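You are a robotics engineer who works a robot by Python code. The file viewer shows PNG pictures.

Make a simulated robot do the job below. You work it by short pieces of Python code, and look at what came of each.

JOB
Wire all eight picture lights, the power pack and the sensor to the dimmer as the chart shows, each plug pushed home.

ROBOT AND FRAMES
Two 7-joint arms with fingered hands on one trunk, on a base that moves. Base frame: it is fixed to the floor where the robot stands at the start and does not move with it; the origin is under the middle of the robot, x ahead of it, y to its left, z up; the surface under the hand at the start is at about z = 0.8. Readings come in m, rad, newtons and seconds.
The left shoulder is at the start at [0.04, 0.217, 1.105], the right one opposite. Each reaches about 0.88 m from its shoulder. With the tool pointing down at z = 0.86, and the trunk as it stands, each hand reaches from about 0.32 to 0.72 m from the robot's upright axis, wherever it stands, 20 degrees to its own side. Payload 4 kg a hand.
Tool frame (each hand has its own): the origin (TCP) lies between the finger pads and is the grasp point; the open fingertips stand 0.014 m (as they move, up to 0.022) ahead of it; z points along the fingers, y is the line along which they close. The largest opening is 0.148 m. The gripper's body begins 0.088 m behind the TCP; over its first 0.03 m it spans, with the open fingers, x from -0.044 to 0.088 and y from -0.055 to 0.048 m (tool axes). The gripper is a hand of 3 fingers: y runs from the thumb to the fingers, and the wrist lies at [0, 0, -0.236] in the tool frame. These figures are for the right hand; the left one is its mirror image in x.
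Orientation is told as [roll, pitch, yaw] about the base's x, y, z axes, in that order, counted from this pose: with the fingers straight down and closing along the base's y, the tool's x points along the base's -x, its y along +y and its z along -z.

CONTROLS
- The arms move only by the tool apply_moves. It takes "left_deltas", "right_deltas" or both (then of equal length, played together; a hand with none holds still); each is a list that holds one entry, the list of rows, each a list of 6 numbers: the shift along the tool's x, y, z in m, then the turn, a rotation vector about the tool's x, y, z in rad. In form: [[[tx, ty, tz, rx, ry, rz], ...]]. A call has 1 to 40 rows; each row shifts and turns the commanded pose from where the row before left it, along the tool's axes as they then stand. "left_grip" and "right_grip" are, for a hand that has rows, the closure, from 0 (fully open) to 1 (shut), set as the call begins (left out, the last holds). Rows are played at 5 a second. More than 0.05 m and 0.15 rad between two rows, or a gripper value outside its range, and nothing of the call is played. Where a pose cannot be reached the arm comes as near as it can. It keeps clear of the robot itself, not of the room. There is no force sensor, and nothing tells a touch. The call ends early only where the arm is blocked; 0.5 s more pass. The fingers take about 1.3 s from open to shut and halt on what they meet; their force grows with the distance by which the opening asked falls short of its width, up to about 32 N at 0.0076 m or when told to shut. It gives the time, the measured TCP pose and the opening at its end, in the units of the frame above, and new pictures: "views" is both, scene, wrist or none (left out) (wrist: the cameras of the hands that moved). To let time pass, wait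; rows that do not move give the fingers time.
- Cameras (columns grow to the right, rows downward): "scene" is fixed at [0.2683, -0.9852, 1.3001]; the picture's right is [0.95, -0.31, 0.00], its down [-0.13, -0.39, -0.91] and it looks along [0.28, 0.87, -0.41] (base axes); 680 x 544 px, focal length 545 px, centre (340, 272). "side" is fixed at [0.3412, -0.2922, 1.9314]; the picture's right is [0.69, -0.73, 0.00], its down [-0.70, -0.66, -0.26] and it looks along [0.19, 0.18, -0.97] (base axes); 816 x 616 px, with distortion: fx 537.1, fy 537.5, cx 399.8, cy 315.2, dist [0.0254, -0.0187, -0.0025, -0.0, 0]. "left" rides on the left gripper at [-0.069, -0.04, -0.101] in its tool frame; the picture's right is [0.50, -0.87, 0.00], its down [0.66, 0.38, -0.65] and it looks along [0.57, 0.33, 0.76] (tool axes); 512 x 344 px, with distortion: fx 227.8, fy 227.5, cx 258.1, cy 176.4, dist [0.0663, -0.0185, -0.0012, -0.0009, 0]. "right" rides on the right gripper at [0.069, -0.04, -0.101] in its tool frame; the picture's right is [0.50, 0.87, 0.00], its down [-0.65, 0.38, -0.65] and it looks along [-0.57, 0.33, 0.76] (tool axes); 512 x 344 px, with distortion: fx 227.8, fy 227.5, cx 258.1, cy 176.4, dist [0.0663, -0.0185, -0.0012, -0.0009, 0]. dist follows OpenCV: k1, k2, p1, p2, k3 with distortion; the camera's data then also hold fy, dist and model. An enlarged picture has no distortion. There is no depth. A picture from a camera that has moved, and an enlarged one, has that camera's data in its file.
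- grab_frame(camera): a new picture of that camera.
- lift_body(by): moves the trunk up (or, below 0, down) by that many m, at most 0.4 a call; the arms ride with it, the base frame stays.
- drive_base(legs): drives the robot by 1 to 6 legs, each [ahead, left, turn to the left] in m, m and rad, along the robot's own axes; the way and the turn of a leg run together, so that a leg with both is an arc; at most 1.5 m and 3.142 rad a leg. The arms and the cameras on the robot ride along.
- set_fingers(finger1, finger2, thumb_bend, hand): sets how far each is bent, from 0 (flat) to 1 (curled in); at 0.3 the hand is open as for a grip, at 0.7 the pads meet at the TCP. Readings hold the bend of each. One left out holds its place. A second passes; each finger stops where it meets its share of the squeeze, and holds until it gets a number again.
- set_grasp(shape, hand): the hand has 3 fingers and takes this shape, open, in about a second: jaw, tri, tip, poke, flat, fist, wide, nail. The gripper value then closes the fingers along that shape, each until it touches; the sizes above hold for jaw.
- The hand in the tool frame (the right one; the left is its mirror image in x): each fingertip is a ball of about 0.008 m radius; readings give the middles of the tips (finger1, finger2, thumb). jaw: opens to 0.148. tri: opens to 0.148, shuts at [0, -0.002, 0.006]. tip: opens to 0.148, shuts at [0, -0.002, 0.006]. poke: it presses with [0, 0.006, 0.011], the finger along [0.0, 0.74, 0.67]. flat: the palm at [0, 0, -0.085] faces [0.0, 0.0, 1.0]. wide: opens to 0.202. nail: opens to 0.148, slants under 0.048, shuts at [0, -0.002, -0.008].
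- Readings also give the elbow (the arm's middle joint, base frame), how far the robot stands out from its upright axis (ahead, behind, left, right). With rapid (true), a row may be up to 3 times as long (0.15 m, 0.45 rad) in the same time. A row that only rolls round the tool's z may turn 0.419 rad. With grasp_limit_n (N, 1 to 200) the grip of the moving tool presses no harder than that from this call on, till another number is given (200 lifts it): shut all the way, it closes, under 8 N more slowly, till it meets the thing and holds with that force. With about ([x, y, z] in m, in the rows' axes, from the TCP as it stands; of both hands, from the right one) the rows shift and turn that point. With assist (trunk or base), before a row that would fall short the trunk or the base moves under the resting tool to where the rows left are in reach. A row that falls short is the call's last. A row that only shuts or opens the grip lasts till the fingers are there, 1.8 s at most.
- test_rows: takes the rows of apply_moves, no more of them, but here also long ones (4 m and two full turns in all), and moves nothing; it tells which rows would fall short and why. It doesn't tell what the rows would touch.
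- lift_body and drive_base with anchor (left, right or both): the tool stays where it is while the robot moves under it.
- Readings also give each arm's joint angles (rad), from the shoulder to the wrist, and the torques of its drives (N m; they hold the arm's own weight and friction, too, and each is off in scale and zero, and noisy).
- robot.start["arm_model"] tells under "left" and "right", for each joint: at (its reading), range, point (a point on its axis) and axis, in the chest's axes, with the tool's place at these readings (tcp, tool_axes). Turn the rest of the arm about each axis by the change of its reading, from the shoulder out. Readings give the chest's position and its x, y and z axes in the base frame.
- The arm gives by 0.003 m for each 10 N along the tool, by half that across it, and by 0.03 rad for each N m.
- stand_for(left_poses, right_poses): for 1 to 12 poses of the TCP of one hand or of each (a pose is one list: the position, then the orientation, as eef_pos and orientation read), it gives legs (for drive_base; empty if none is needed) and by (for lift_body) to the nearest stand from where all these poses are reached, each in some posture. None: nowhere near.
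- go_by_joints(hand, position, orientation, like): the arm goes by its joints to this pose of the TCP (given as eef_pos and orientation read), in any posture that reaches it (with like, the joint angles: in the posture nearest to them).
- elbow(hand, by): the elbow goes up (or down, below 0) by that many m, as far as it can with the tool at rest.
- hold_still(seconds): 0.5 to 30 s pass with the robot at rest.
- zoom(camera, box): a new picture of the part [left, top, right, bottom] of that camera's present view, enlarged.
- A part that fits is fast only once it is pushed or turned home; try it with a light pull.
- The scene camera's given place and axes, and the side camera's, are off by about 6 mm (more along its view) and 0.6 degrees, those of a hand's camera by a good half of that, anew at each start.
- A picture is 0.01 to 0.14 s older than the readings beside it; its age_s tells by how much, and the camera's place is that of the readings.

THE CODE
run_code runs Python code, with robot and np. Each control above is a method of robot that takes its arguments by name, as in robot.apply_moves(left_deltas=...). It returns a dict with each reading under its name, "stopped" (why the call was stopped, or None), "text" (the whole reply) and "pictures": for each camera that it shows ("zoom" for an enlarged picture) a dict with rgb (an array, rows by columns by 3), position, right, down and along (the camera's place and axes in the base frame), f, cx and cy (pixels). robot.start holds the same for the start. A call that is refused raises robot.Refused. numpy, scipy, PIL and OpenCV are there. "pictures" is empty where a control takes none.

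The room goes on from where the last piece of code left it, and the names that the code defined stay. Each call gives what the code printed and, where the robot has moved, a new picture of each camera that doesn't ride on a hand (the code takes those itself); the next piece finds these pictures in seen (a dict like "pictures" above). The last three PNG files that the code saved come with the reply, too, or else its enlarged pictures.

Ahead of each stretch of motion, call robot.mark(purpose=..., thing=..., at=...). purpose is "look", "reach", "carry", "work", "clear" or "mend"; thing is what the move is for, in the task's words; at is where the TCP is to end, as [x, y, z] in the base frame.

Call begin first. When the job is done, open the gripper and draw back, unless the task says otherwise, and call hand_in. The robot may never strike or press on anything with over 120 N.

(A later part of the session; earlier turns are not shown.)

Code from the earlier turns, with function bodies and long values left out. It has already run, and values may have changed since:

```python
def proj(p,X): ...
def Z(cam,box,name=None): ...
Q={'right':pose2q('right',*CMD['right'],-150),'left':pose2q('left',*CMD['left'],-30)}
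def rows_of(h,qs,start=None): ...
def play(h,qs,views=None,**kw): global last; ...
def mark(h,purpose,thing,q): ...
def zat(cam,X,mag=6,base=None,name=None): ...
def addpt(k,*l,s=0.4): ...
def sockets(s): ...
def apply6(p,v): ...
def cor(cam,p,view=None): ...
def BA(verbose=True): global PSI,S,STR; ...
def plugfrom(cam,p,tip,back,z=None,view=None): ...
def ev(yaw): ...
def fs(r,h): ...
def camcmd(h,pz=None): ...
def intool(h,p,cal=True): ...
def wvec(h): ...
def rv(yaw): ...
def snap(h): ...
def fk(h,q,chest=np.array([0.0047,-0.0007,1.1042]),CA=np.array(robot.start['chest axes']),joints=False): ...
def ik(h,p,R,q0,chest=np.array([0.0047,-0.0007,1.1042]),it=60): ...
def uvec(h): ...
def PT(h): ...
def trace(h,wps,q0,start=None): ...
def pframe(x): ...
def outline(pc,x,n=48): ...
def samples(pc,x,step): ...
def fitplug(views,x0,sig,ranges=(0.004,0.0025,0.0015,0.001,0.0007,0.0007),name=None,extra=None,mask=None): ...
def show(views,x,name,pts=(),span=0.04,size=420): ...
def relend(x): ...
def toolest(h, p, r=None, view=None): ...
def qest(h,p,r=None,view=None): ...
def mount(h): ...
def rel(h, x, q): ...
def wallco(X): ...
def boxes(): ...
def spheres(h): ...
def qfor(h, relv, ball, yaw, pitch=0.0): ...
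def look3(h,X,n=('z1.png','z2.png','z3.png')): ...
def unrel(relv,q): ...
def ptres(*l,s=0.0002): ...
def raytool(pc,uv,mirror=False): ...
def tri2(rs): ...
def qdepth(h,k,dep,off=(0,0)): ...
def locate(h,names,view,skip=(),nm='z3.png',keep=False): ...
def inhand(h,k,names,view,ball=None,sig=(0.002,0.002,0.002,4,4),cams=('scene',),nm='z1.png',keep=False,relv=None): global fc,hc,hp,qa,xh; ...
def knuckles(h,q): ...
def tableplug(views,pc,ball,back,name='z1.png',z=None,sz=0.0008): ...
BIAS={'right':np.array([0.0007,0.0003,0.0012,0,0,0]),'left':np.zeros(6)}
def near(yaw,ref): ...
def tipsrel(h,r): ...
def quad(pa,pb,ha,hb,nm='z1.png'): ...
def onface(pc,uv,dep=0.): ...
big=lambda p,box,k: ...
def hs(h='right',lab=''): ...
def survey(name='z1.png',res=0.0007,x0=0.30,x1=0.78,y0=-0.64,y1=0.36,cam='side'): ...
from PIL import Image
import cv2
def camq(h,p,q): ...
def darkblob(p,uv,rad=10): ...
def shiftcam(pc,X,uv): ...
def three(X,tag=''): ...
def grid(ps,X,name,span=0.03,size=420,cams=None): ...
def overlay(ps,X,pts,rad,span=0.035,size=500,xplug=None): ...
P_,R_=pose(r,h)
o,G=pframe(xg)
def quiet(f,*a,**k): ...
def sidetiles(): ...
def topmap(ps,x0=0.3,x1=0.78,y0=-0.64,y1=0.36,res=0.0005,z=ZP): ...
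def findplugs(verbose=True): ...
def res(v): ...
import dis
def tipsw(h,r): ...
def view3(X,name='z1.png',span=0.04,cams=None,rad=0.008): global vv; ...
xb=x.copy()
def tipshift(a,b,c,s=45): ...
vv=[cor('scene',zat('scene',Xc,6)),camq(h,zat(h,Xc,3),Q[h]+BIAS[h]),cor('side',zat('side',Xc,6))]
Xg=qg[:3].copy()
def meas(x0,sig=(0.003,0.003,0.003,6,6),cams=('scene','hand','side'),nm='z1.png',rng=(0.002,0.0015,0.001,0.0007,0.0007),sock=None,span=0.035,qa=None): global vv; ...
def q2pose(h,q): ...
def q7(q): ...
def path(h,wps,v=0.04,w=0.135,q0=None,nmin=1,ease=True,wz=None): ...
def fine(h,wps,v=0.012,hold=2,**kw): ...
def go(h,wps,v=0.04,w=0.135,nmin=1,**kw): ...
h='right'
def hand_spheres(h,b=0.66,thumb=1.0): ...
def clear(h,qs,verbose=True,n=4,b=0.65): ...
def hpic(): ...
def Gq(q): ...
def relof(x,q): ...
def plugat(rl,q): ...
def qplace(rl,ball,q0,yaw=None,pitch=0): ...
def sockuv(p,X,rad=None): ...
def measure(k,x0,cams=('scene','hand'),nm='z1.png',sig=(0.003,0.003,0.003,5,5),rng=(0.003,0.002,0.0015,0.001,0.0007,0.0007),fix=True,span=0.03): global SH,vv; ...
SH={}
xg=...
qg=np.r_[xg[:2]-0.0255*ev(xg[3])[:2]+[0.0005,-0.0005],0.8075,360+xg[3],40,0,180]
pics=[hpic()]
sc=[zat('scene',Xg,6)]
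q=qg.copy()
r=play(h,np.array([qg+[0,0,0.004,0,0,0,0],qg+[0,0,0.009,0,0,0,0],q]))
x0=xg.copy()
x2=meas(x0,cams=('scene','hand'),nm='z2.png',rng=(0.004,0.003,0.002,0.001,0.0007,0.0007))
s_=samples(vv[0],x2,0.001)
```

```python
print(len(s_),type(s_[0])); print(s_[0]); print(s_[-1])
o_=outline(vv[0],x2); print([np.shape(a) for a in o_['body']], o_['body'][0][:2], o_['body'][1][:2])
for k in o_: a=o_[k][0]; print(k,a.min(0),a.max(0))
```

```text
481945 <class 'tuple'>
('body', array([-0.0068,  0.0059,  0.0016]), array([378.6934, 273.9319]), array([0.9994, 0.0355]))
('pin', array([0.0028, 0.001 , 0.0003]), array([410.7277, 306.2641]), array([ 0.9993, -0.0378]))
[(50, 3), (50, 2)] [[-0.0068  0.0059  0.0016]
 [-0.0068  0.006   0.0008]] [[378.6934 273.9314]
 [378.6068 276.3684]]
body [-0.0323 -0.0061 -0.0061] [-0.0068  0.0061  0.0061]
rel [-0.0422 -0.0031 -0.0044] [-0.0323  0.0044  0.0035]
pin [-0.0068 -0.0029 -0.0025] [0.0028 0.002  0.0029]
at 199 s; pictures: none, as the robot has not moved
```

```python
def coarse(views,x0,rng=(0.006,0.006,0.006),step=0.0008,dang=(0,),dpit=(0,)):
    pre=[prep(p) for p in views]; g=[np.arange(-r_,r_+1e-9,step) if r_>0 else np.array([0.]) for r_ in rng]
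    T=np.array(list(itertools.product(*g))); best=(-1,None)
    for da in dang:
      for dp in dpit:
        x=x0.copy(); o,G=pframe(x); c=x[:3]-0.02*G[:,0]; x[3]+=da; x[4]+=dp; o,G=pframe(x); x[:3]=c+0.02*G[:,0]; o=x[:3]; sc=np.zeros(len(T))
        for p,(gr,teal) in zip(views,pre):
            pxmm=p['f']/((o-p['position'])@p['along'])*0.001
            ss=samples(p,x,max(2,0.9*pxmm))
            if not ss: continue
            P=np.array([o+G@s[1] for s in ss]); N=np.array([s[3] for s in ss]); ax=proj(p,o+G[:,0]*0.01)-proj(p,o); ax/=np.linalg.norm(ax)
            w=np.where(np.abs(N@ax)>0.5,2.5,1.0)*np.array([1.5 if s[0]=='pin' else 1 for s in ss])
            D=P[None]+T[:,None]-p['position']; z=D@p['along']; u=p['cx']+p['f']*(D@p['right'])/z; v=p['cy']+p['f']*(D@p['down'])/z
            H_,W_=teal.shape; ok=(u>1)&(u<W_-2)&(v>1)&(v<H_-2); ui=np.clip(np.round(u).astype(int),0,W_-1); vi=np.clip(np.round(v).astype(int),0,H_-1)
            gn=np.linalg.norm(gr[0][vi,ui]*N[None,:,0,None]+gr[1][vi,ui]*N[None,:,1,None],axis=2)
            sc+=(np.minimum(gn,9)*w*ok*(1-teal[vi,ui])).sum(1)
        sc*=1-0.08*((T/np.maximum(rng,1e-6))**2).mean(1)
        k=sc.argmax()
        if sc[k]>best[0]: x[:3]+=T[k]; best=(sc[k],x.copy())
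    return best[1]
def fit2(views,x0,rng=(0.005,0.005,0.005),sig=(0.002,0.002,0.002,4,4),dang=(0,),dpit=(0,),name=None):
    xc=coarse(views,x0,rng,dang=dang,dpit=dpit)
    return fitplug(views,xc,sig,ranges=(0.001,0.0007,0.0006,0.0006),name=name)
x2=fit2(vv,x2,name='z1.png')
P_,R_=q2pose(h,Q[h]+BIAS[h]); o,G=pframe(x2); print([np.round(G.T@(P_+R_@np.array(t)-x2[:3])*1000,1) for t in r[h+'_fingertips'][:2]])
```

```text
Traceback (most recent call last):
  File "code132", line 25, in <module>
    x2=fit2(vv,x2,name='z1.png')
  File "code132", line 23, in fit2
    xc=coarse(views,x0,rng,dang=dang,dpit=dpit)
  File "code132", line 3, in coarse
    pre=[prep(p) for p in views]; g=[np.arange(-r_,r_+1e-9,step) if r_>0 else np.array([0.]) for r_ in rng]
         ^^^^
NameError: name 'prep' is not defined
at 199 s; pictures: none, as the robot has not moved
```

```python
import itertools
def prep(pc):
    im=pc['rgb'].astype(np.float32); teal=((im[...,1]-im[...,0])>0.22*im[...,1]+4).astype(np.uint8); teal=cv2.dilate(teal,np.ones((5,5),np.uint8))
    g=cv2.GaussianBlur(np.sqrt(im+4)*12,(0,0),1.3)
    return np.stack([cv2.Sobel(g,cv2.CV_32F,1,0)/8,cv2.Sobel(g,cv2.CV_32F,0,1)/8]),teal
x2=fit2(vv,x2,name='z1.png')
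P_,R_=q2pose(h,Q[h]+BIAS[h]); o,G=pframe(x2); print([np.round(G.T@(P_+R_@np.array(t)-x2[:3])*1000,1) for t in r[h+'_fingertips'][:2]])
```

```text
plug [ 0.6456 -0.4967  0.8149] yaw -54.3 pitch -0.8 sd [0.7 0.5 0.9 1.7 2.9] n [(31, 0.0), (65, 0.11)]
[array([-26.5, -12.4,   6.2]), array([-26.3,  11.4,   6.1])]
at 199 s; pictures: z1.png
```

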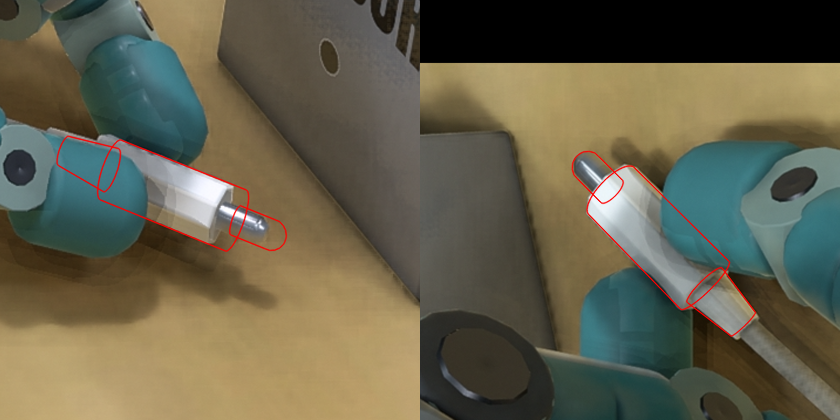

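```python
RL=relof(x2,Q[h]+BIAS[h]); print(RL)
qp=qplace(RL,S['sensor']-0.012*ev(PSI),Q[h]); qp[:3]-=np.array([-0.0004,0.0002,0.001]); print(qp)
m1=Q[h]+(qp-Q[h])*0.5; m1[2]=qp[2]-0.004; m1[:2]-=0.004*ev(PSI)[:2]
m2=Q[h]+(qp-Q[h])*0.78; m2[2]=qp[2]-0.001; m2[:2]-=0.003*ev(PSI)[:2]
pics=[hpic()]
mark(h,'carry','plug of the sensor cable',qp)
r=go(h,[m1],v=0.02,w=0.12); pics.append(hpic())
r=go(h,[m2],v=0.02,w=0.12); pics.append(hpic())
Image.fromarray(np.hstack([p['rgb'] for p in pics])).save('z1.png')
a=zat('scene',Q[h][:3],6,name='z2.png')
```

```text
(array([ 0.0019, -0.0116,  0.0293]), array([ 0.0003, -0.7744,  0.6327]))
[  0.6329  -0.4665   0.8356 357.0229  39.2482   0.     180.    ]
t 200.7 rows 5 stopped None err mm [1.2 0.1 2.3] mrad [ 3.  1. -0.] q [ 1.6   1.03 -1.88  1.61 -2.61  1.21  1.03] tips [[0.0143, 0.005, 0.0077], [-0.0095, 0.0049, 0.0079], [0.0005, 0.0287, -0.0377]] [0.65, 0.68, 1.0]
t 201.8 rows 3 stopped None err mm [-0.4 -1.2  0.8] mrad [-0. -5.  5.] q [ 1.59  1.1  -1.87  1.59 -2.45  0.97  0.8 ] tips [[0.0132, 0.0061, 0.0078], [-0.0095, 0.0049, 0.0079], [0.0005, 0.0287, -0.0377]] [0.65, 0.68, 1.0]
at 203 s; pictures: scene, side, z1.png, z2.png
```

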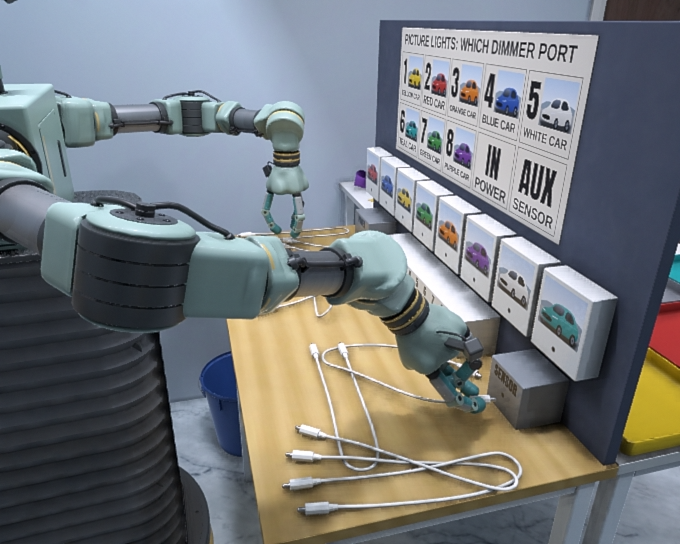

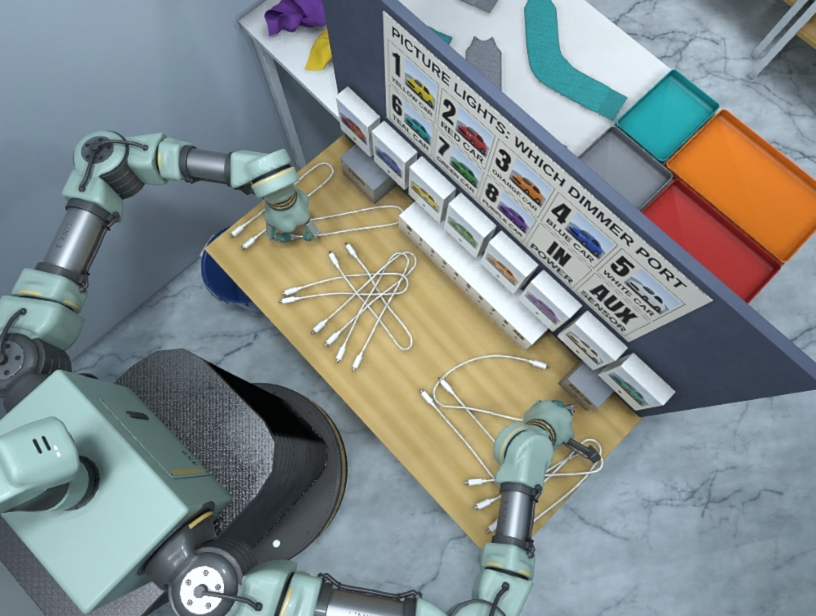

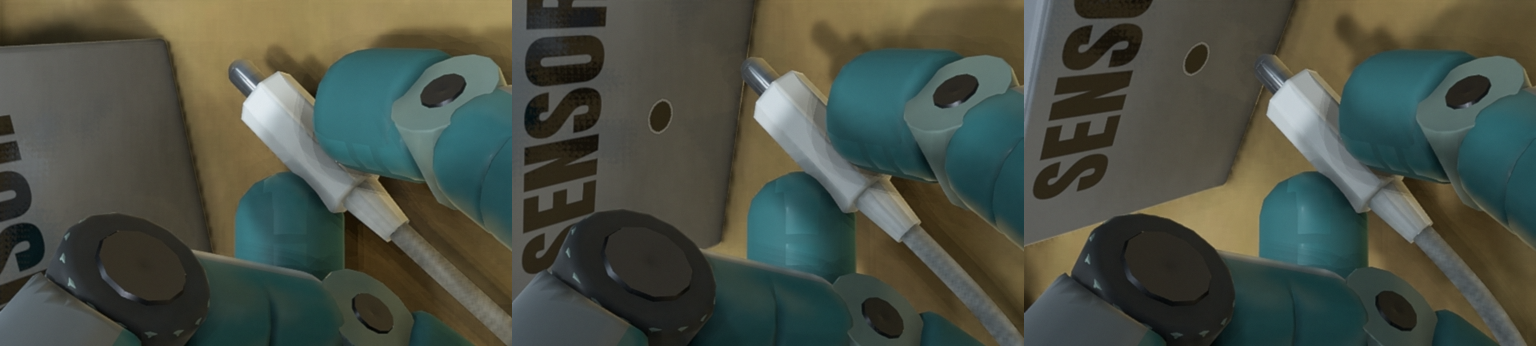

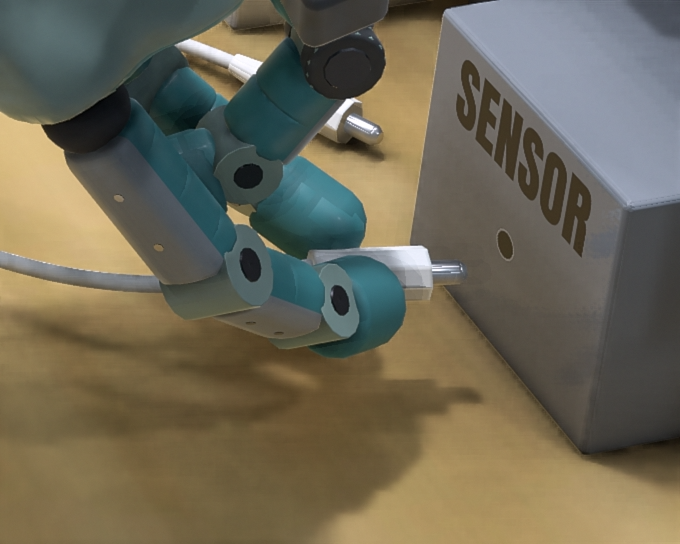

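```python
def measure(k,x0,cams=('scene','hand'),nm='z1.png',sig=(0.002,0.002,0.002,4,4),rng=(0.005,0.005,0.005),fix=True,span=0.03,dang=(0,),dpit=(0,)):
    global vv
    Xc=(x0[:3]-0.008*pframe(x0)[1][:,0]); vv=[]
    for c in cams:
        p=camq(h,zat(h,Xc,3.5),Q[h]+BIAS[h]) if c=='hand' else cor(c,zat(c,Xc,6))
        if fix:
            uv=sockuv(p,S[k])
            if uv is None: print(c,'no socket'); 
            else:
                d=(S[k]-p['position'])@p['along']; e=(proj(p,S[k])-uv)*d/p['f']; SH[c]=e[0]*p['right']+e[1]*p['down']; print(c,'shift',np.round(SH[c]*1000,1),end='; ')
        p=dict(p); p['position']=p['position']+SH.get(c,0); vv.append(p)
    x=fit2(vv,x0,rng,sig,dang,dpit); show(vv,x,nm,pts=[S[k]],span=span,size=480)
    print('ball rel socket mm (depth,left,up)',np.round(np.array([ev(PSI),ev(PSI+90),[0,0,1]])@(x[:3]-S[k])*1000,1),'yaw err',round(x[3]-PSI,1),'pitch',round(x[4],1))
    return x
r=go(h,[qp],v=0.02,w=0.12); pics.append(hpic())
Image.fromarray(np.hstack([p['rgb'] for p in pics[-3:]])).save('z2.png')
x3=measure('sensor',plugat(RL,Q[h]+BIAS[h]),dang=(-4,0),dpit=(-4,0,4))
```

```text
t 204.6 rows 2 stopped None err mm [ 0.6 -1.4  3. ] mrad [-0. -3. -4.] q [ 1.59  1.13 -1.86  1.53 -2.21  0.82  0.5 ] tips [[0.0093, 0.0051, 0.0061], [-0.0068, 0.0033, 0.0058], [-0.001, 0.0269, -0.0405]] [0.69, 0.7, 1.0]
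scene shift [ 0.1 -0.1 -0.1]; hand shift [-1.4  0.3 -0.2]; plug [ 0.6669 -0.4728  0.8341] yaw -7.0 pitch -3.4 sd [1.6 1.2 1.5 3.5 3.4] n [(6, 0.26), (2, 0.22)]
ball rel socket mm (depth,left,up) [-6.6 -2.9  3.6] yaw err -4.0 pitch -3.4
at 205 s; pictures: scene, side, z2.png, z1.png
```

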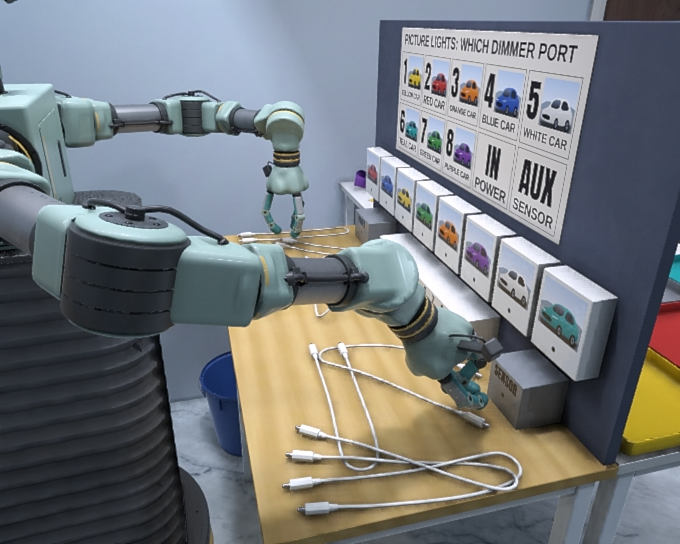

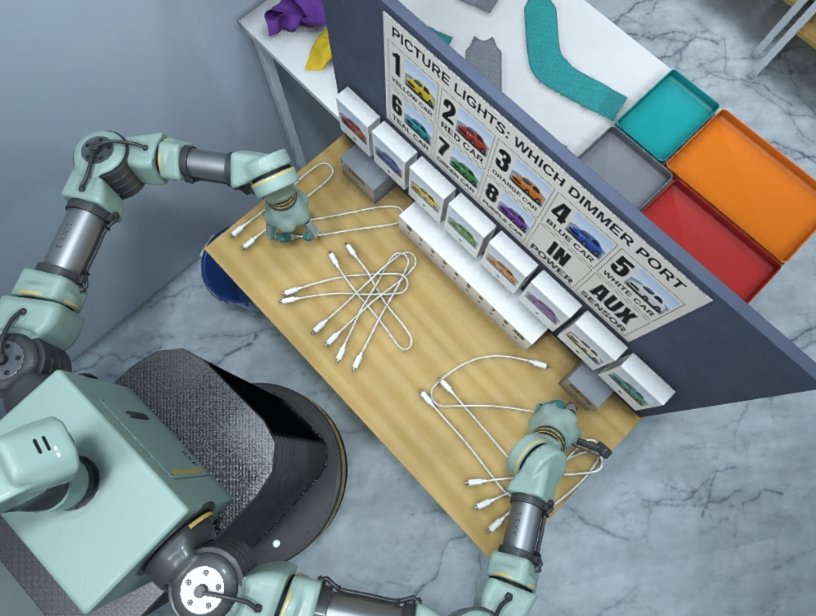

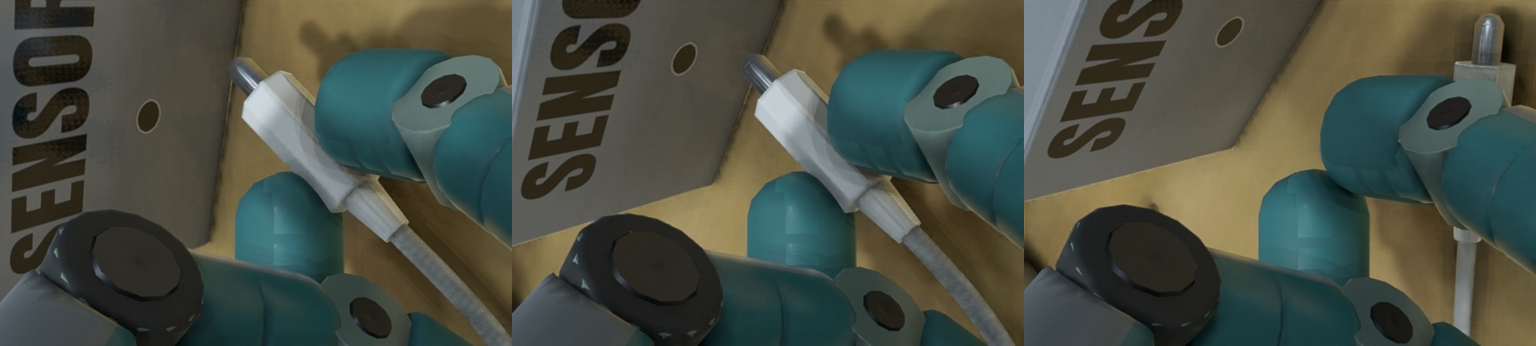

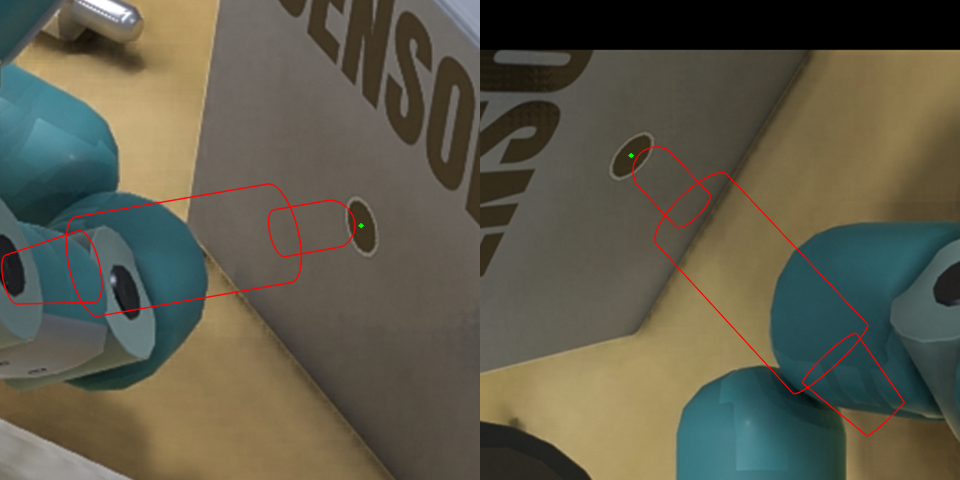

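```python
h='left'
x0=xb.copy()
pz=camq(h,zat(h,xb[:3]-0.02*ev(xb[3]),2.5),Q[h])
xb=fit2([pz],x0,(0.01,0.01,0),(0.003,0.003,0.0002,5,0.3),dang=(-8,-4,0,4,8),name='z1.png')
r=robot.set_grasp(shape='nail',hand=h)
yaw=xb[3]+90
qg=np.r_[(xb[:3]-0.0208*ev(xb[3])+0.0115*ev(yaw))[:2]+[0.0033,0.0],0.797,yaw,0,0,0]
q1=qg.copy(); q1[2]=0.83
mark(h,'reach','plug of a white cable',qg)
r=go(h,[q1],v=0.006,left_grip=0.79,grasp_limit_n=5)
r=fine(h,[qg],v=0.012,hold=1); print(r['left_joint torques'][:3])
for z in (0.795,0.793,0.791):
    q=qg.copy(); q[2]=z
    r=play(h,np.array([q,q])); p=robot.zoom(camera=h,box=[190,110,330,204])['pictures']['zoom']
    x=quiet(fit2,[camq(h,p,q)],xb,(0.003,0.003,0),(0.003,0.003,0.0002,0.3,0.3))
    print(z,r['left_joint torques'][:3],r['left_eef_pos'],np.round(proj(camq(h,p,q),x[:3]),1))
    if r['left_joint torques'][0]<25.5 and z<0.794: break
Image.fromarray(p['rgb']).save('z2.png'); a=zat('scene',qg[:3]+[0,0,0.012],6,name='z3.png')
```

```text
plug [0.4998 0.2289 0.8067] yaw 138.1 pitch 0.0 sd [0.4 0.4 0.2 0.9 0.3] n [(96, 0.0)]
t 207.6 rows 7 stopped None err mm [-0.6  2.   1.4] mrad [ 2. -2.  1.] q [ 1.43  0.71 -1.48  1.71 -2.31  1.93  1.21] tips [[-0.0212, 0.0133, -0.0079], [0.0211, 0.0118, -0.008], [-0.0005, -0.0288, -0.008]] [0.66, 0.66, 0.48]
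t 209.4 rows 5 stopped None err mm [-0.1  0.6  4.4] mrad [  4. -10.   5.] q [ 1.38  0.7  -1.48  1.7  -2.34  1.88  1.24] tips [[-0.0204, 0.0113, -0.0083], [0.0201, 0.0124, -0.0087], [0.0004, -0.0218, -0.0092]] [0.67, 0.67, 0.55]
[23.27, -0.92, 5.68]
t 210.2 rows 2 stopped None err mm [-0.2  0.4  6.5] mrad [  8. -14.   6.] q [ 1.38  0.7  -1.48  1.7  -2.34  1.88  1.24] tips [[-0.0204, 0.0113, -0.0083], [0.0201, 0.0124, -0.0087], [-0.0004, -0.0228, -0.009]] [0.67, 0.67, 0.55]
0.795 [21.38, -0.66, 4.62] [0.5155, 0.2122, 0.8075] [212.5  68.9]
t 211.2 rows 2 stopped None err mm [-0.5 -0.4  7.7] mrad [ 11. -16.   5.] q [ 1.38  0.7  -1.48  1.7  -2.35  1.88  1.25] tips [[-0.0204, 0.0113, -0.0083], [0.0201, 0.0124, -0.0087], [-0.0001, -0.0232, -0.0083]] [0.67, 0.67, 0.55]
0.793 [19.3, -0.68, 3.41] [0.5152, 0.2114, 0.8067] [224.8  85.6]
at 211 s; pictures: scene, side, z1.png, z2.png, z3.png
```

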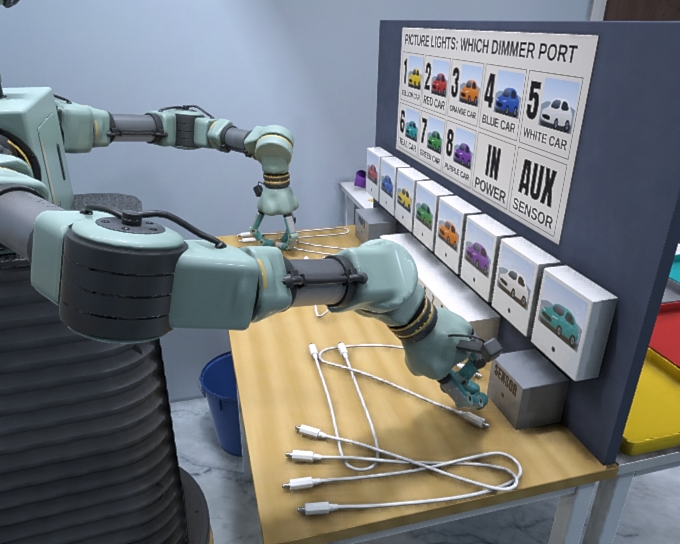

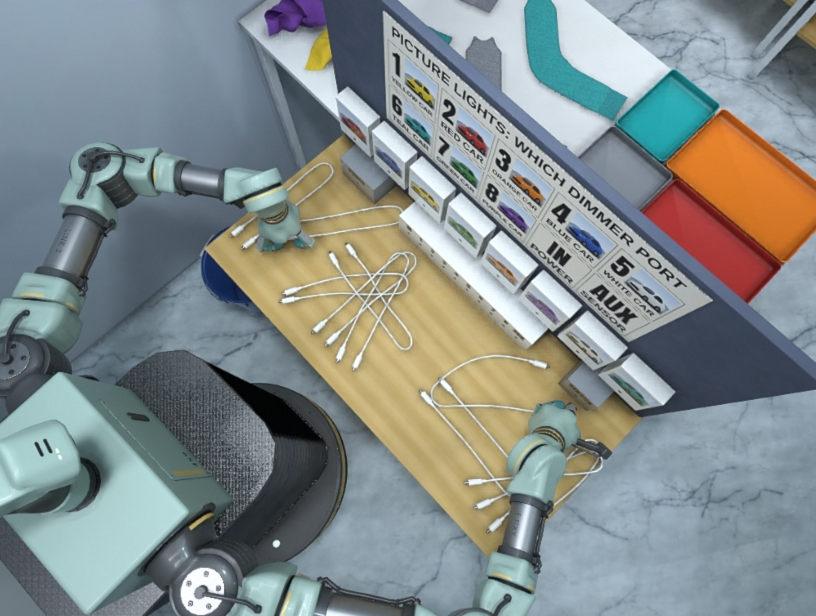

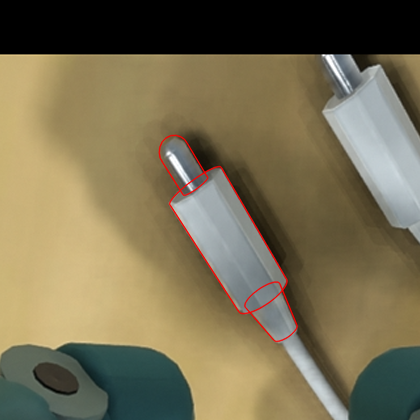

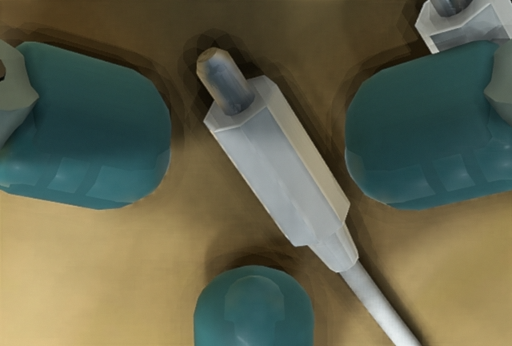

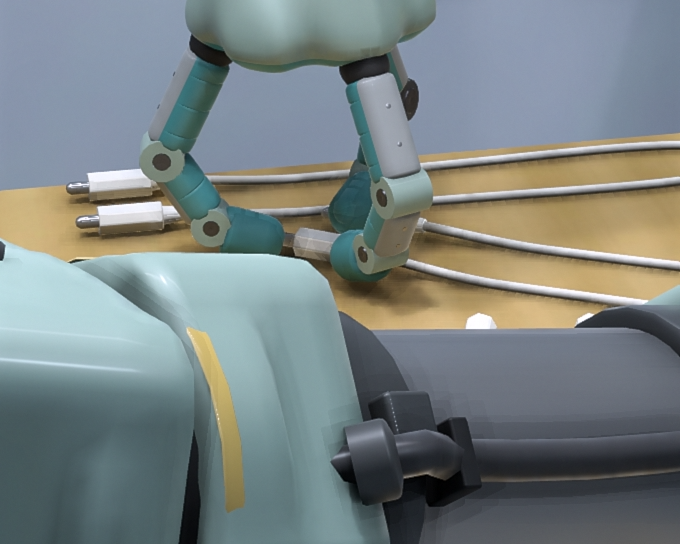

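```python
h='left'; q=Q[h].copy(); q[2]=0.86
mark(h,'clear','plug of a white cable',q)
r=go(h,[q],v=0.025)
h='right'
mark(h,'mend','plug of the sensor cable',Q[h])
r=robot.set_fingers(finger1=0.63,finger2=0.63,thumb_bend=0.93,hand=h); print(r['right_fingertips'],r['right_bend'])
ims=[zat('scene',Q[h][:3]+[-0.02,0,0.02],5)['rgb']]
r=robot.set_fingers(thumb_bend=0.86,hand=h); print(r['right_fingertips'],r['right_bend'])
ims.append(zat('scene',Q[h][:3]+[-0.02,0,0.02],5)['rgb'])
Image.fromarray(np.hstack(ims)).save('z1.png')
```

```text
t 212.6 rows 4 stopped None err mm [0.8 0.5 1.5] mrad [ 2. -4.  4.] q [ 1.5   0.71 -1.48  1.72 -2.28  1.99  1.19] tips [[-0.0204, 0.0113, -0.0083], [0.0201, 0.0124, -0.0087], [0.0005, -0.0241, -0.0084]] [0.67, 0.67, 0.55]
[[0.0179, 0.0105, 0.0061], [-0.0183, 0.0107, 0.0072], [-0.0004, 0.0236, -0.0273]] [0.63, 0.63, 0.94]
[[0.0179, 0.0105, 0.0061], [-0.0183, 0.0107, 0.0072], [0.0003, 0.0182, -0.0193]] [0.63, 0.63, 0.87]
at 215 s; pictures: scene, side, z1.png
```

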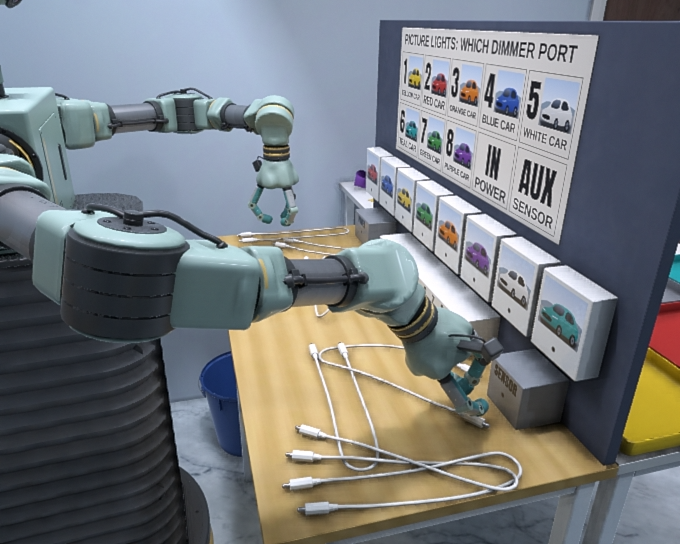

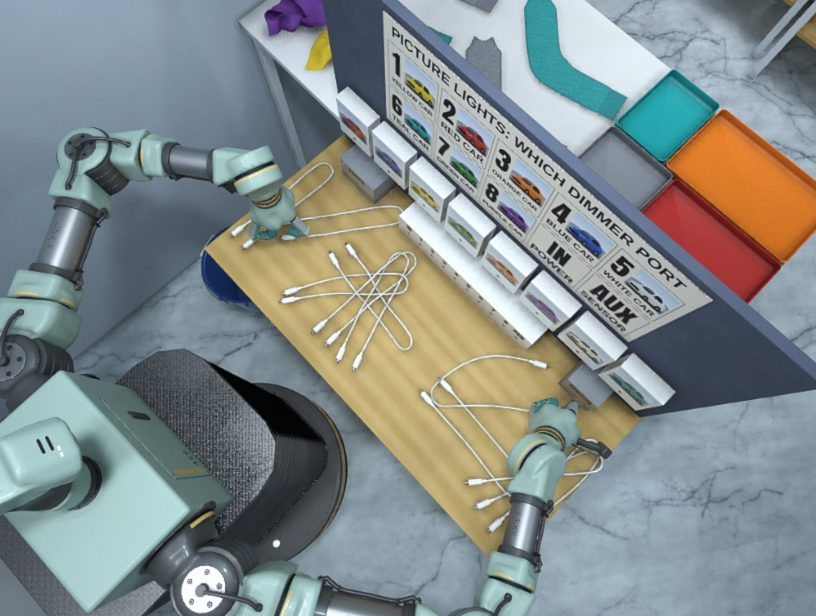

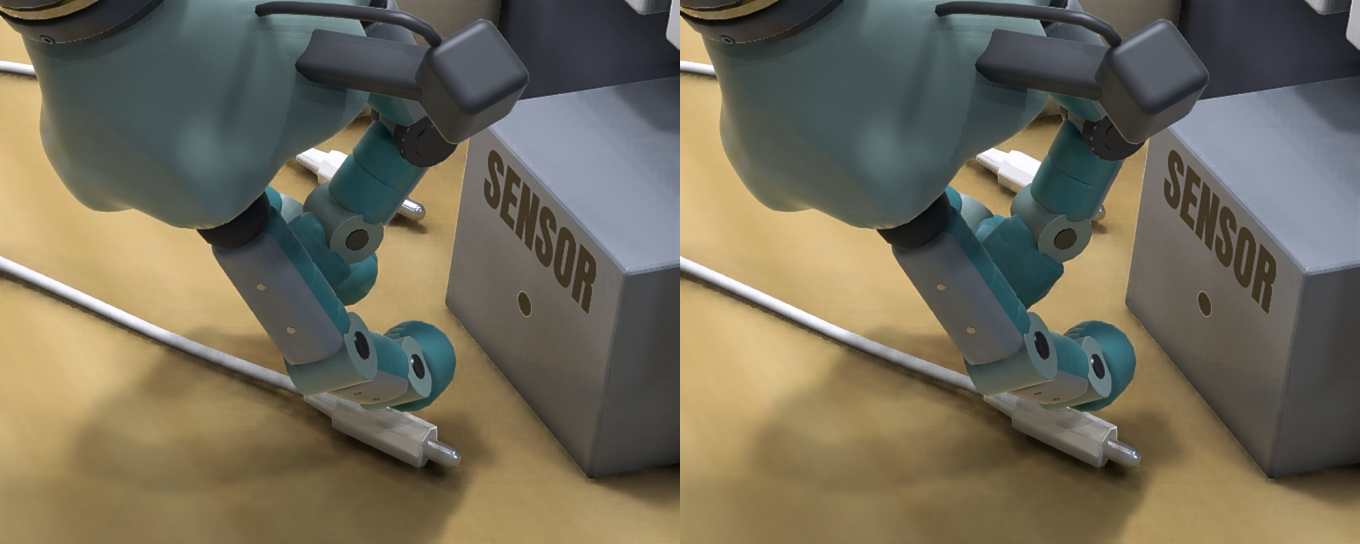

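```python
h='right'
xg=fit2([cor('scene',zat('scene',Xg,6))],xg,(0.008,0.008,0),(0.003,0.003,0.0002,5,0.3),dang=(-4,0,4),name='z1.png')
qg=np.r_[xg[:2]-0.0225*ev(xg[3])[:2]+[0.0005,-0.0005],0.8075,360+xg[3],50,0,180]
wc=qg.copy(); wc[2]=0.824
clear(h,[qg],b=0.655)
mark(h,'mend','plug of the sensor cable',qg)
r=go(h,[wc],v=0.03,w=0.14,grasp_limit_n=200)
r=robot.set_fingers(finger1=0.655,finger2=0.655,thumb_bend=0.82,hand=h); print(r['right_fingertips'],r['right_bend'],r['right_joint torques'][:3])
P_,R_=q2pose(h,Q[h]+BIAS[h]); o,G=pframe(xg); print([np.round(G.T@(P_+R_@np.array(t)-xg[:3])*1000,1) for t in r[h+'_fingertips']])
view3(Xg+[-0.005,0.005,0.008],'z2.png',span=0.04)
```

```text
plug [ 0.6374 -0.4959  0.8066] yaw -58.1 pitch -0.2 sd [0.6 0.5 0.2 1.4 0.3] n [(76, 0.11)]
clear [('f10', 'table', -1), ('f20', 'table', -1), ('f11', 'table', 4), ('f21', 'table', 4)]
t 217.6 rows 8 stopped None err mm [0.3 0.7 1.1] mrad [-0.  2. -1.] q [ 1.62  0.8  -2.06  1.52 -2.89  1.66  1.51] tips [[0.0179, 0.0105, 0.0061], [-0.0183, 0.0107, 0.0072], [-0.0001, 0.0169, -0.0156]] [0.63, 0.63, 0.87]
[[0.0153, 0.009, 0.0062], [-0.0153, 0.0091, 0.0057], [0.0001, 0.0142, -0.0131]] [0.65, 0.65, 0.88] [17.98, 0.23, 4.65]
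[array([-22.7, -14.1,  17.6]), array([-23.1,  16.5,  17.9]), array([-40.8,   1.1,  26.1])]
at 218 s; pictures: scene, side, z1.png, z2.png
```

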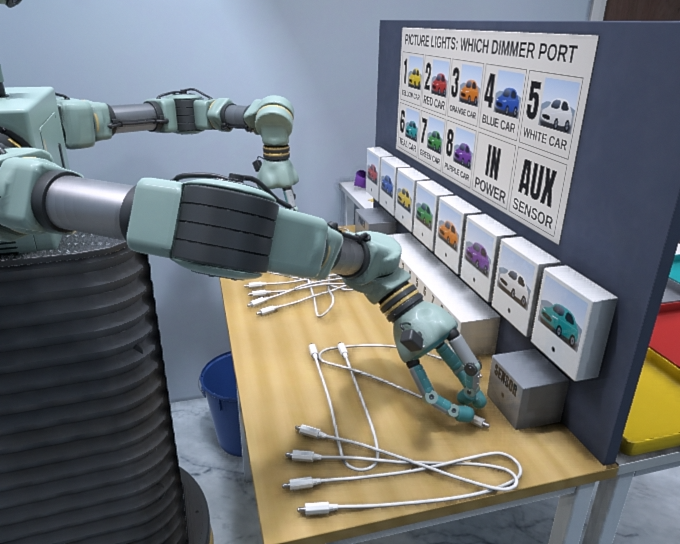

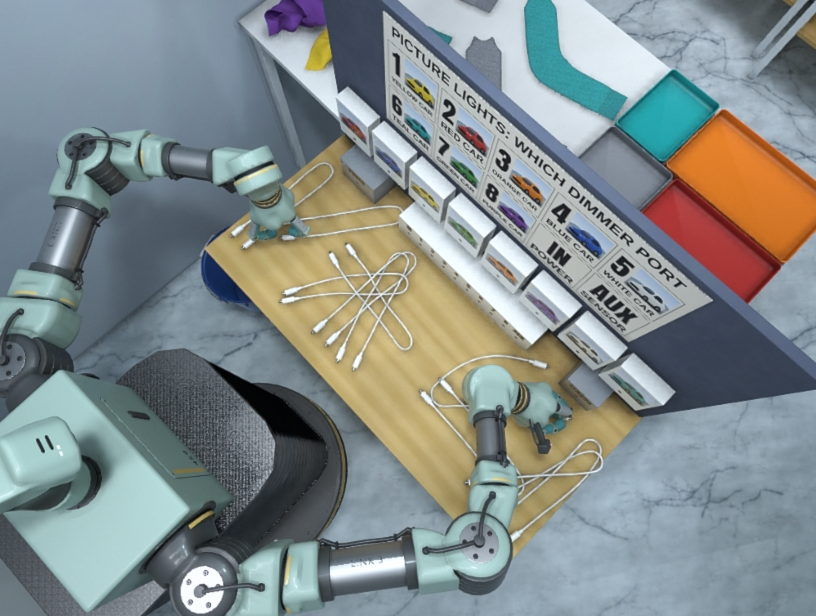

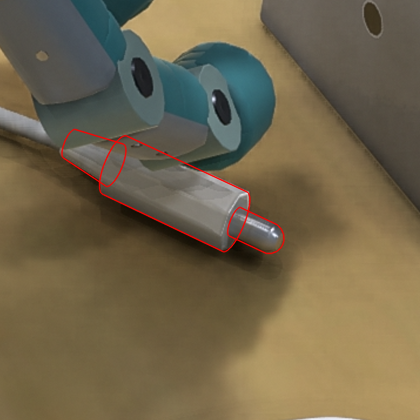

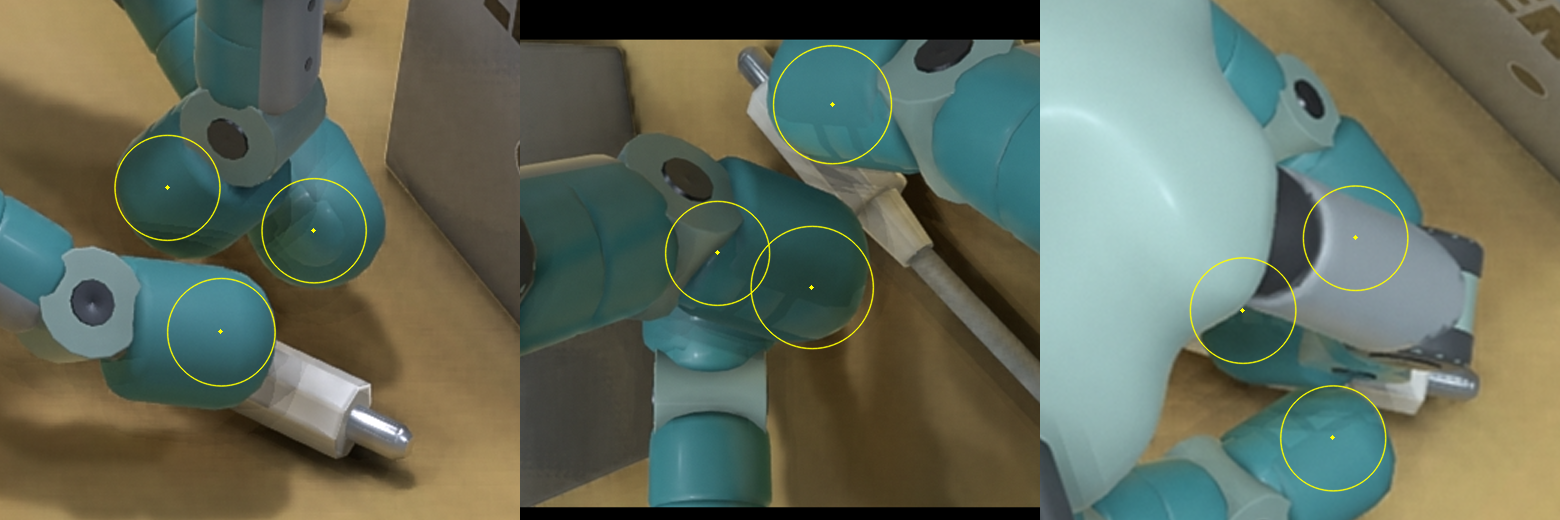

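```python
r=robot.set_fingers(finger1=0.663,finger2=0.663,hand=h); print(r['right_fingertips'],r['right_bend'])
qg[4]=52; qg[:2]+=(-0.0012*ev(xg[3]+90)-0.001*ev(xg[3]))[:2]; qg[2]=0.8058
r=fine(h,[qg],v=0.008,hold=1); print(r['right_joint torques'][:3])
vv=[cor('scene',zat('scene',Xg,6)),camq(h,zat(h,Xg,3),Q[h]+BIAS[h])]
x0=xg.copy(); x0[4]=6; x0[2]+=0.003
x1=fit2(vv[:1],x0,(0.003,0.003,0.003),(0.001,0.001,0.003,1,6),dpit=(-6,0,6)); show(vv,x1,'z1.png',span=0.035,size=500)
Image.fromarray(vv[0]['rgb']).save('z2.png')
```

```text
[[0.0132, 0.0084, 0.0064], [-0.0126, 0.0085, 0.0059], [-0.0004, 0.0134, -0.014]] [0.66, 0.66, 0.85]
t 221.2 rows 4 stopped None err mm [ 0.4 -0.6  4.1] mrad [ 3.  2. -1.] q [ 1.63  0.76 -2.16  1.51 -2.89  1.61  1.62] tips [[0.0132, 0.0068, 0.0059], [-0.0142, 0.0072, 0.0064], [-0.0007, 0.015, -0.0146]] [0.66, 0.66, 0.85]
[16.48, 0.57, 4.11]
plug [ 0.6346 -0.4975  0.8091] yaw -58.1 pitch -0.5 sd [0.8 0.9 1.  1.  2.4] n [(31, 0.1)]
at 221 s; pictures: scene, side, z1.png, z2.png
```

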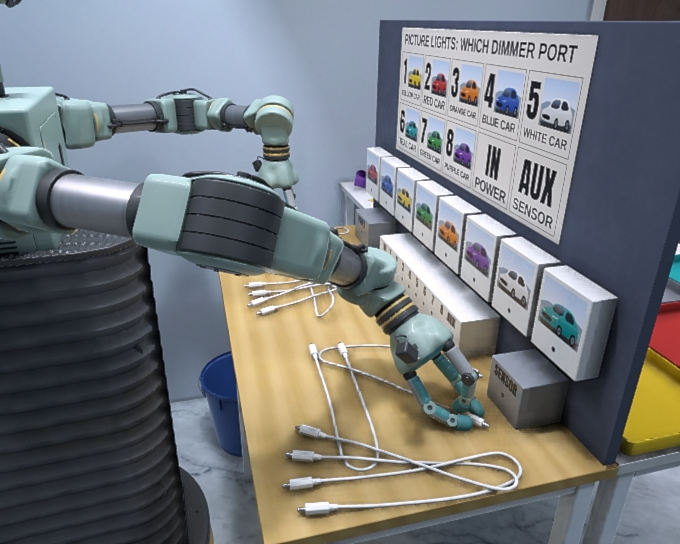

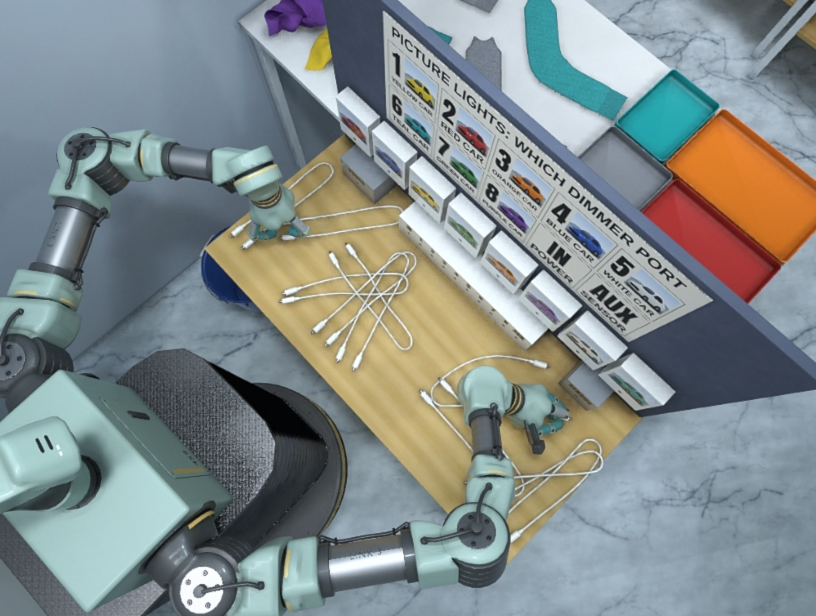

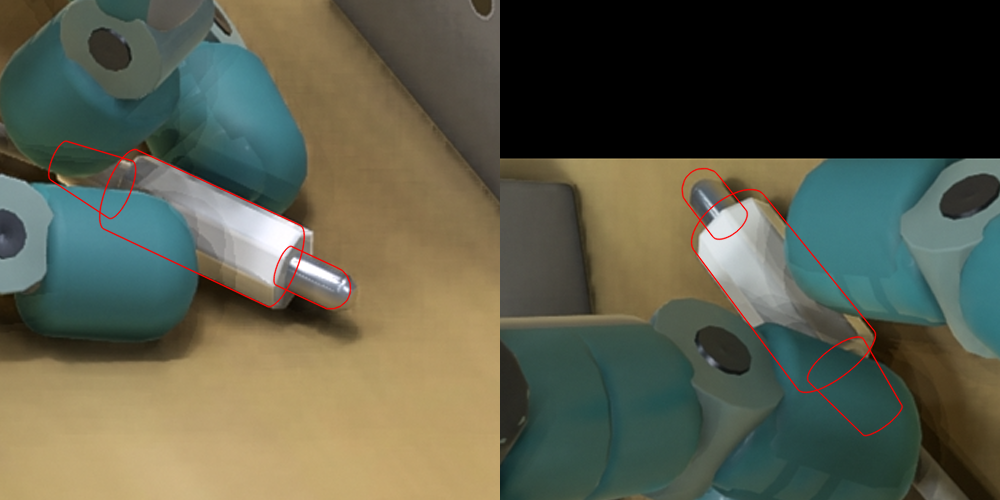

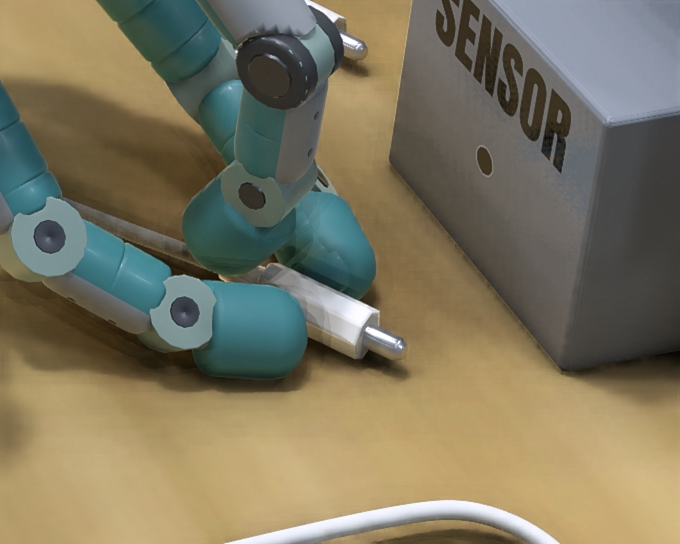

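```python
r=play(h,np.array([qg+[0,0,0.0003,0,0,0,0]]),grasp_limit_n=16)
r=robot.set_fingers(finger1=0.70,finger2=0.70,thumb_bend=1.0,hand=h); print(r['right_fingertips'],r['right_bend'],r['right_joint torques'][:3])
q1=np.array([0.618,-0.478,0.8068,335,44,0,180]); q2=np.array([0.622,-0.470,0.8068,372,42,0,180])
mark(h,'carry','plug of the sensor cable',q2)
qs=path(h,[q1,q2],v=0.02,w=0.12); print(robot.test_rows(right_deltas=[rows_of(h,qs)])['text'][:200]); clear(h,qs)
r=play(h,qs); print(r['right_joint torques'][:3])
Image.fromarray(hpic()['rgb']).save('z2.png')
a=Z('side',[400,320,640,500],'z1.png')
```

```text
t 222.1 rows 1 stopped None err mm [ 0.8 -1.   4. ] mrad [ 1. -1. -0.] q [ 1.63  0.76 -2.16  1.51 -2.89  1.61  1.62] tips [[0.0132, 0.0084, 0.0056], [-0.013, 0.0082, 0.0055], [0.0001, 0.0135, -0.019]] [0.66, 0.66, 0.84]
[[0.0144, 0.0062, 0.0078], [-0.0083, 0.0041, 0.0069], [-0.0002, 0.0287, -0.0398]] [0.65, 0.68, 1.0] [17.01, -0.04, 2.95]
every row is in reach
right fingertips at the last pose, as now bent (base frame): [[0.628, -0.485, 0.809], [0.622, -0.463, 0.81], [0.577, -0.48, 0.829]]
clear [('f10', 'table', -3), ('f20', 'table', -3), ('f11', 'table', 2), ('f21', 'table', 2)]
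t 226.4 rows 12 stopped None err mm [ 0.4 -0.6  2.1] mrad [ 1. -3. -0.] q [ 1.67  1.16 -2.09  1.45 -1.69  0.48  0.  ] tips [[0.0139, 0.0059, 0.0069], [-0.0086, 0.0029, 0.005], [0.0003, 0.0278, -0.0407]] [0.66, 0.69, 1.0]
[13.11, -1.18, 5.07]
at 226 s; pictures: scene, side, z2.png, z1.png
```

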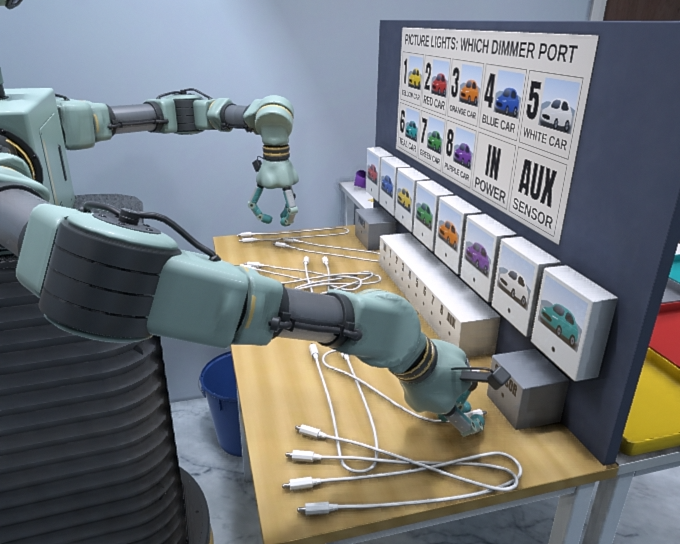

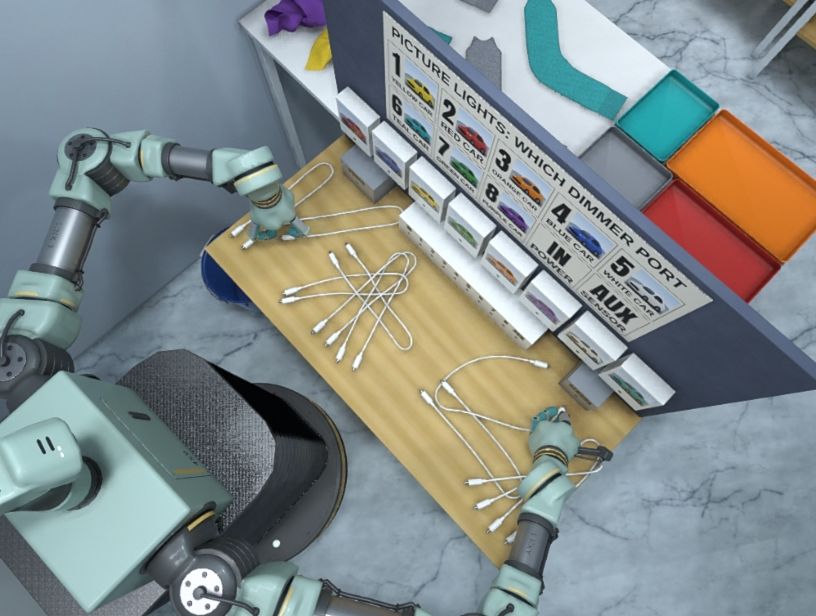

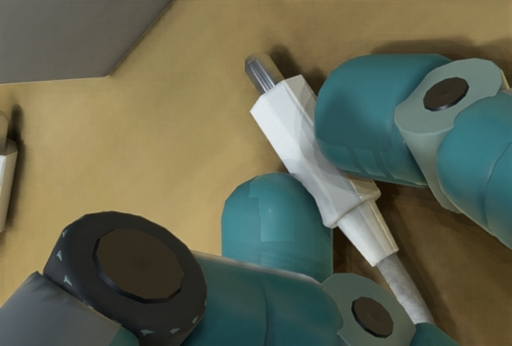

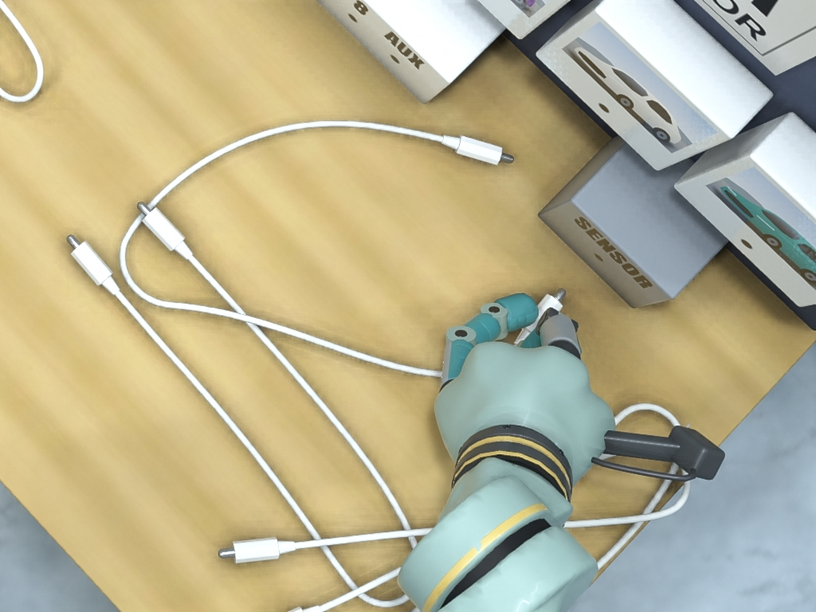

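```python
q3=np.array([0.624,-0.470,0.8068,357,40,0,180])
r=go(h,[q3],v=0.02,w=0.12)
a=hpic()
r=robot.set_fingers(finger1=0.62,finger2=0.62,hand=h)
Image.fromarray(np.hstack([a['rgb'],hpic()['rgb']])).save('z2.png')
a=Z('side',[400,320,640,500],'z1.png')
```

```text
t 227.6 rows 3 stopped None err mm [-0.1 -0.2  2.7] mrad [ 4. -6. -0.] q [ 1.69  1.12 -2.1   1.55 -2.22  0.65  0.67] tips [[0.0175, 0.0058, 0.0076], [-0.0048, 0.0057, 0.0054], [-0.0001, 0.0274, -0.0429]] [0.64, 0.71, 1.0]
at 229 s; pictures: scene, side, z2.png, z1.png
```

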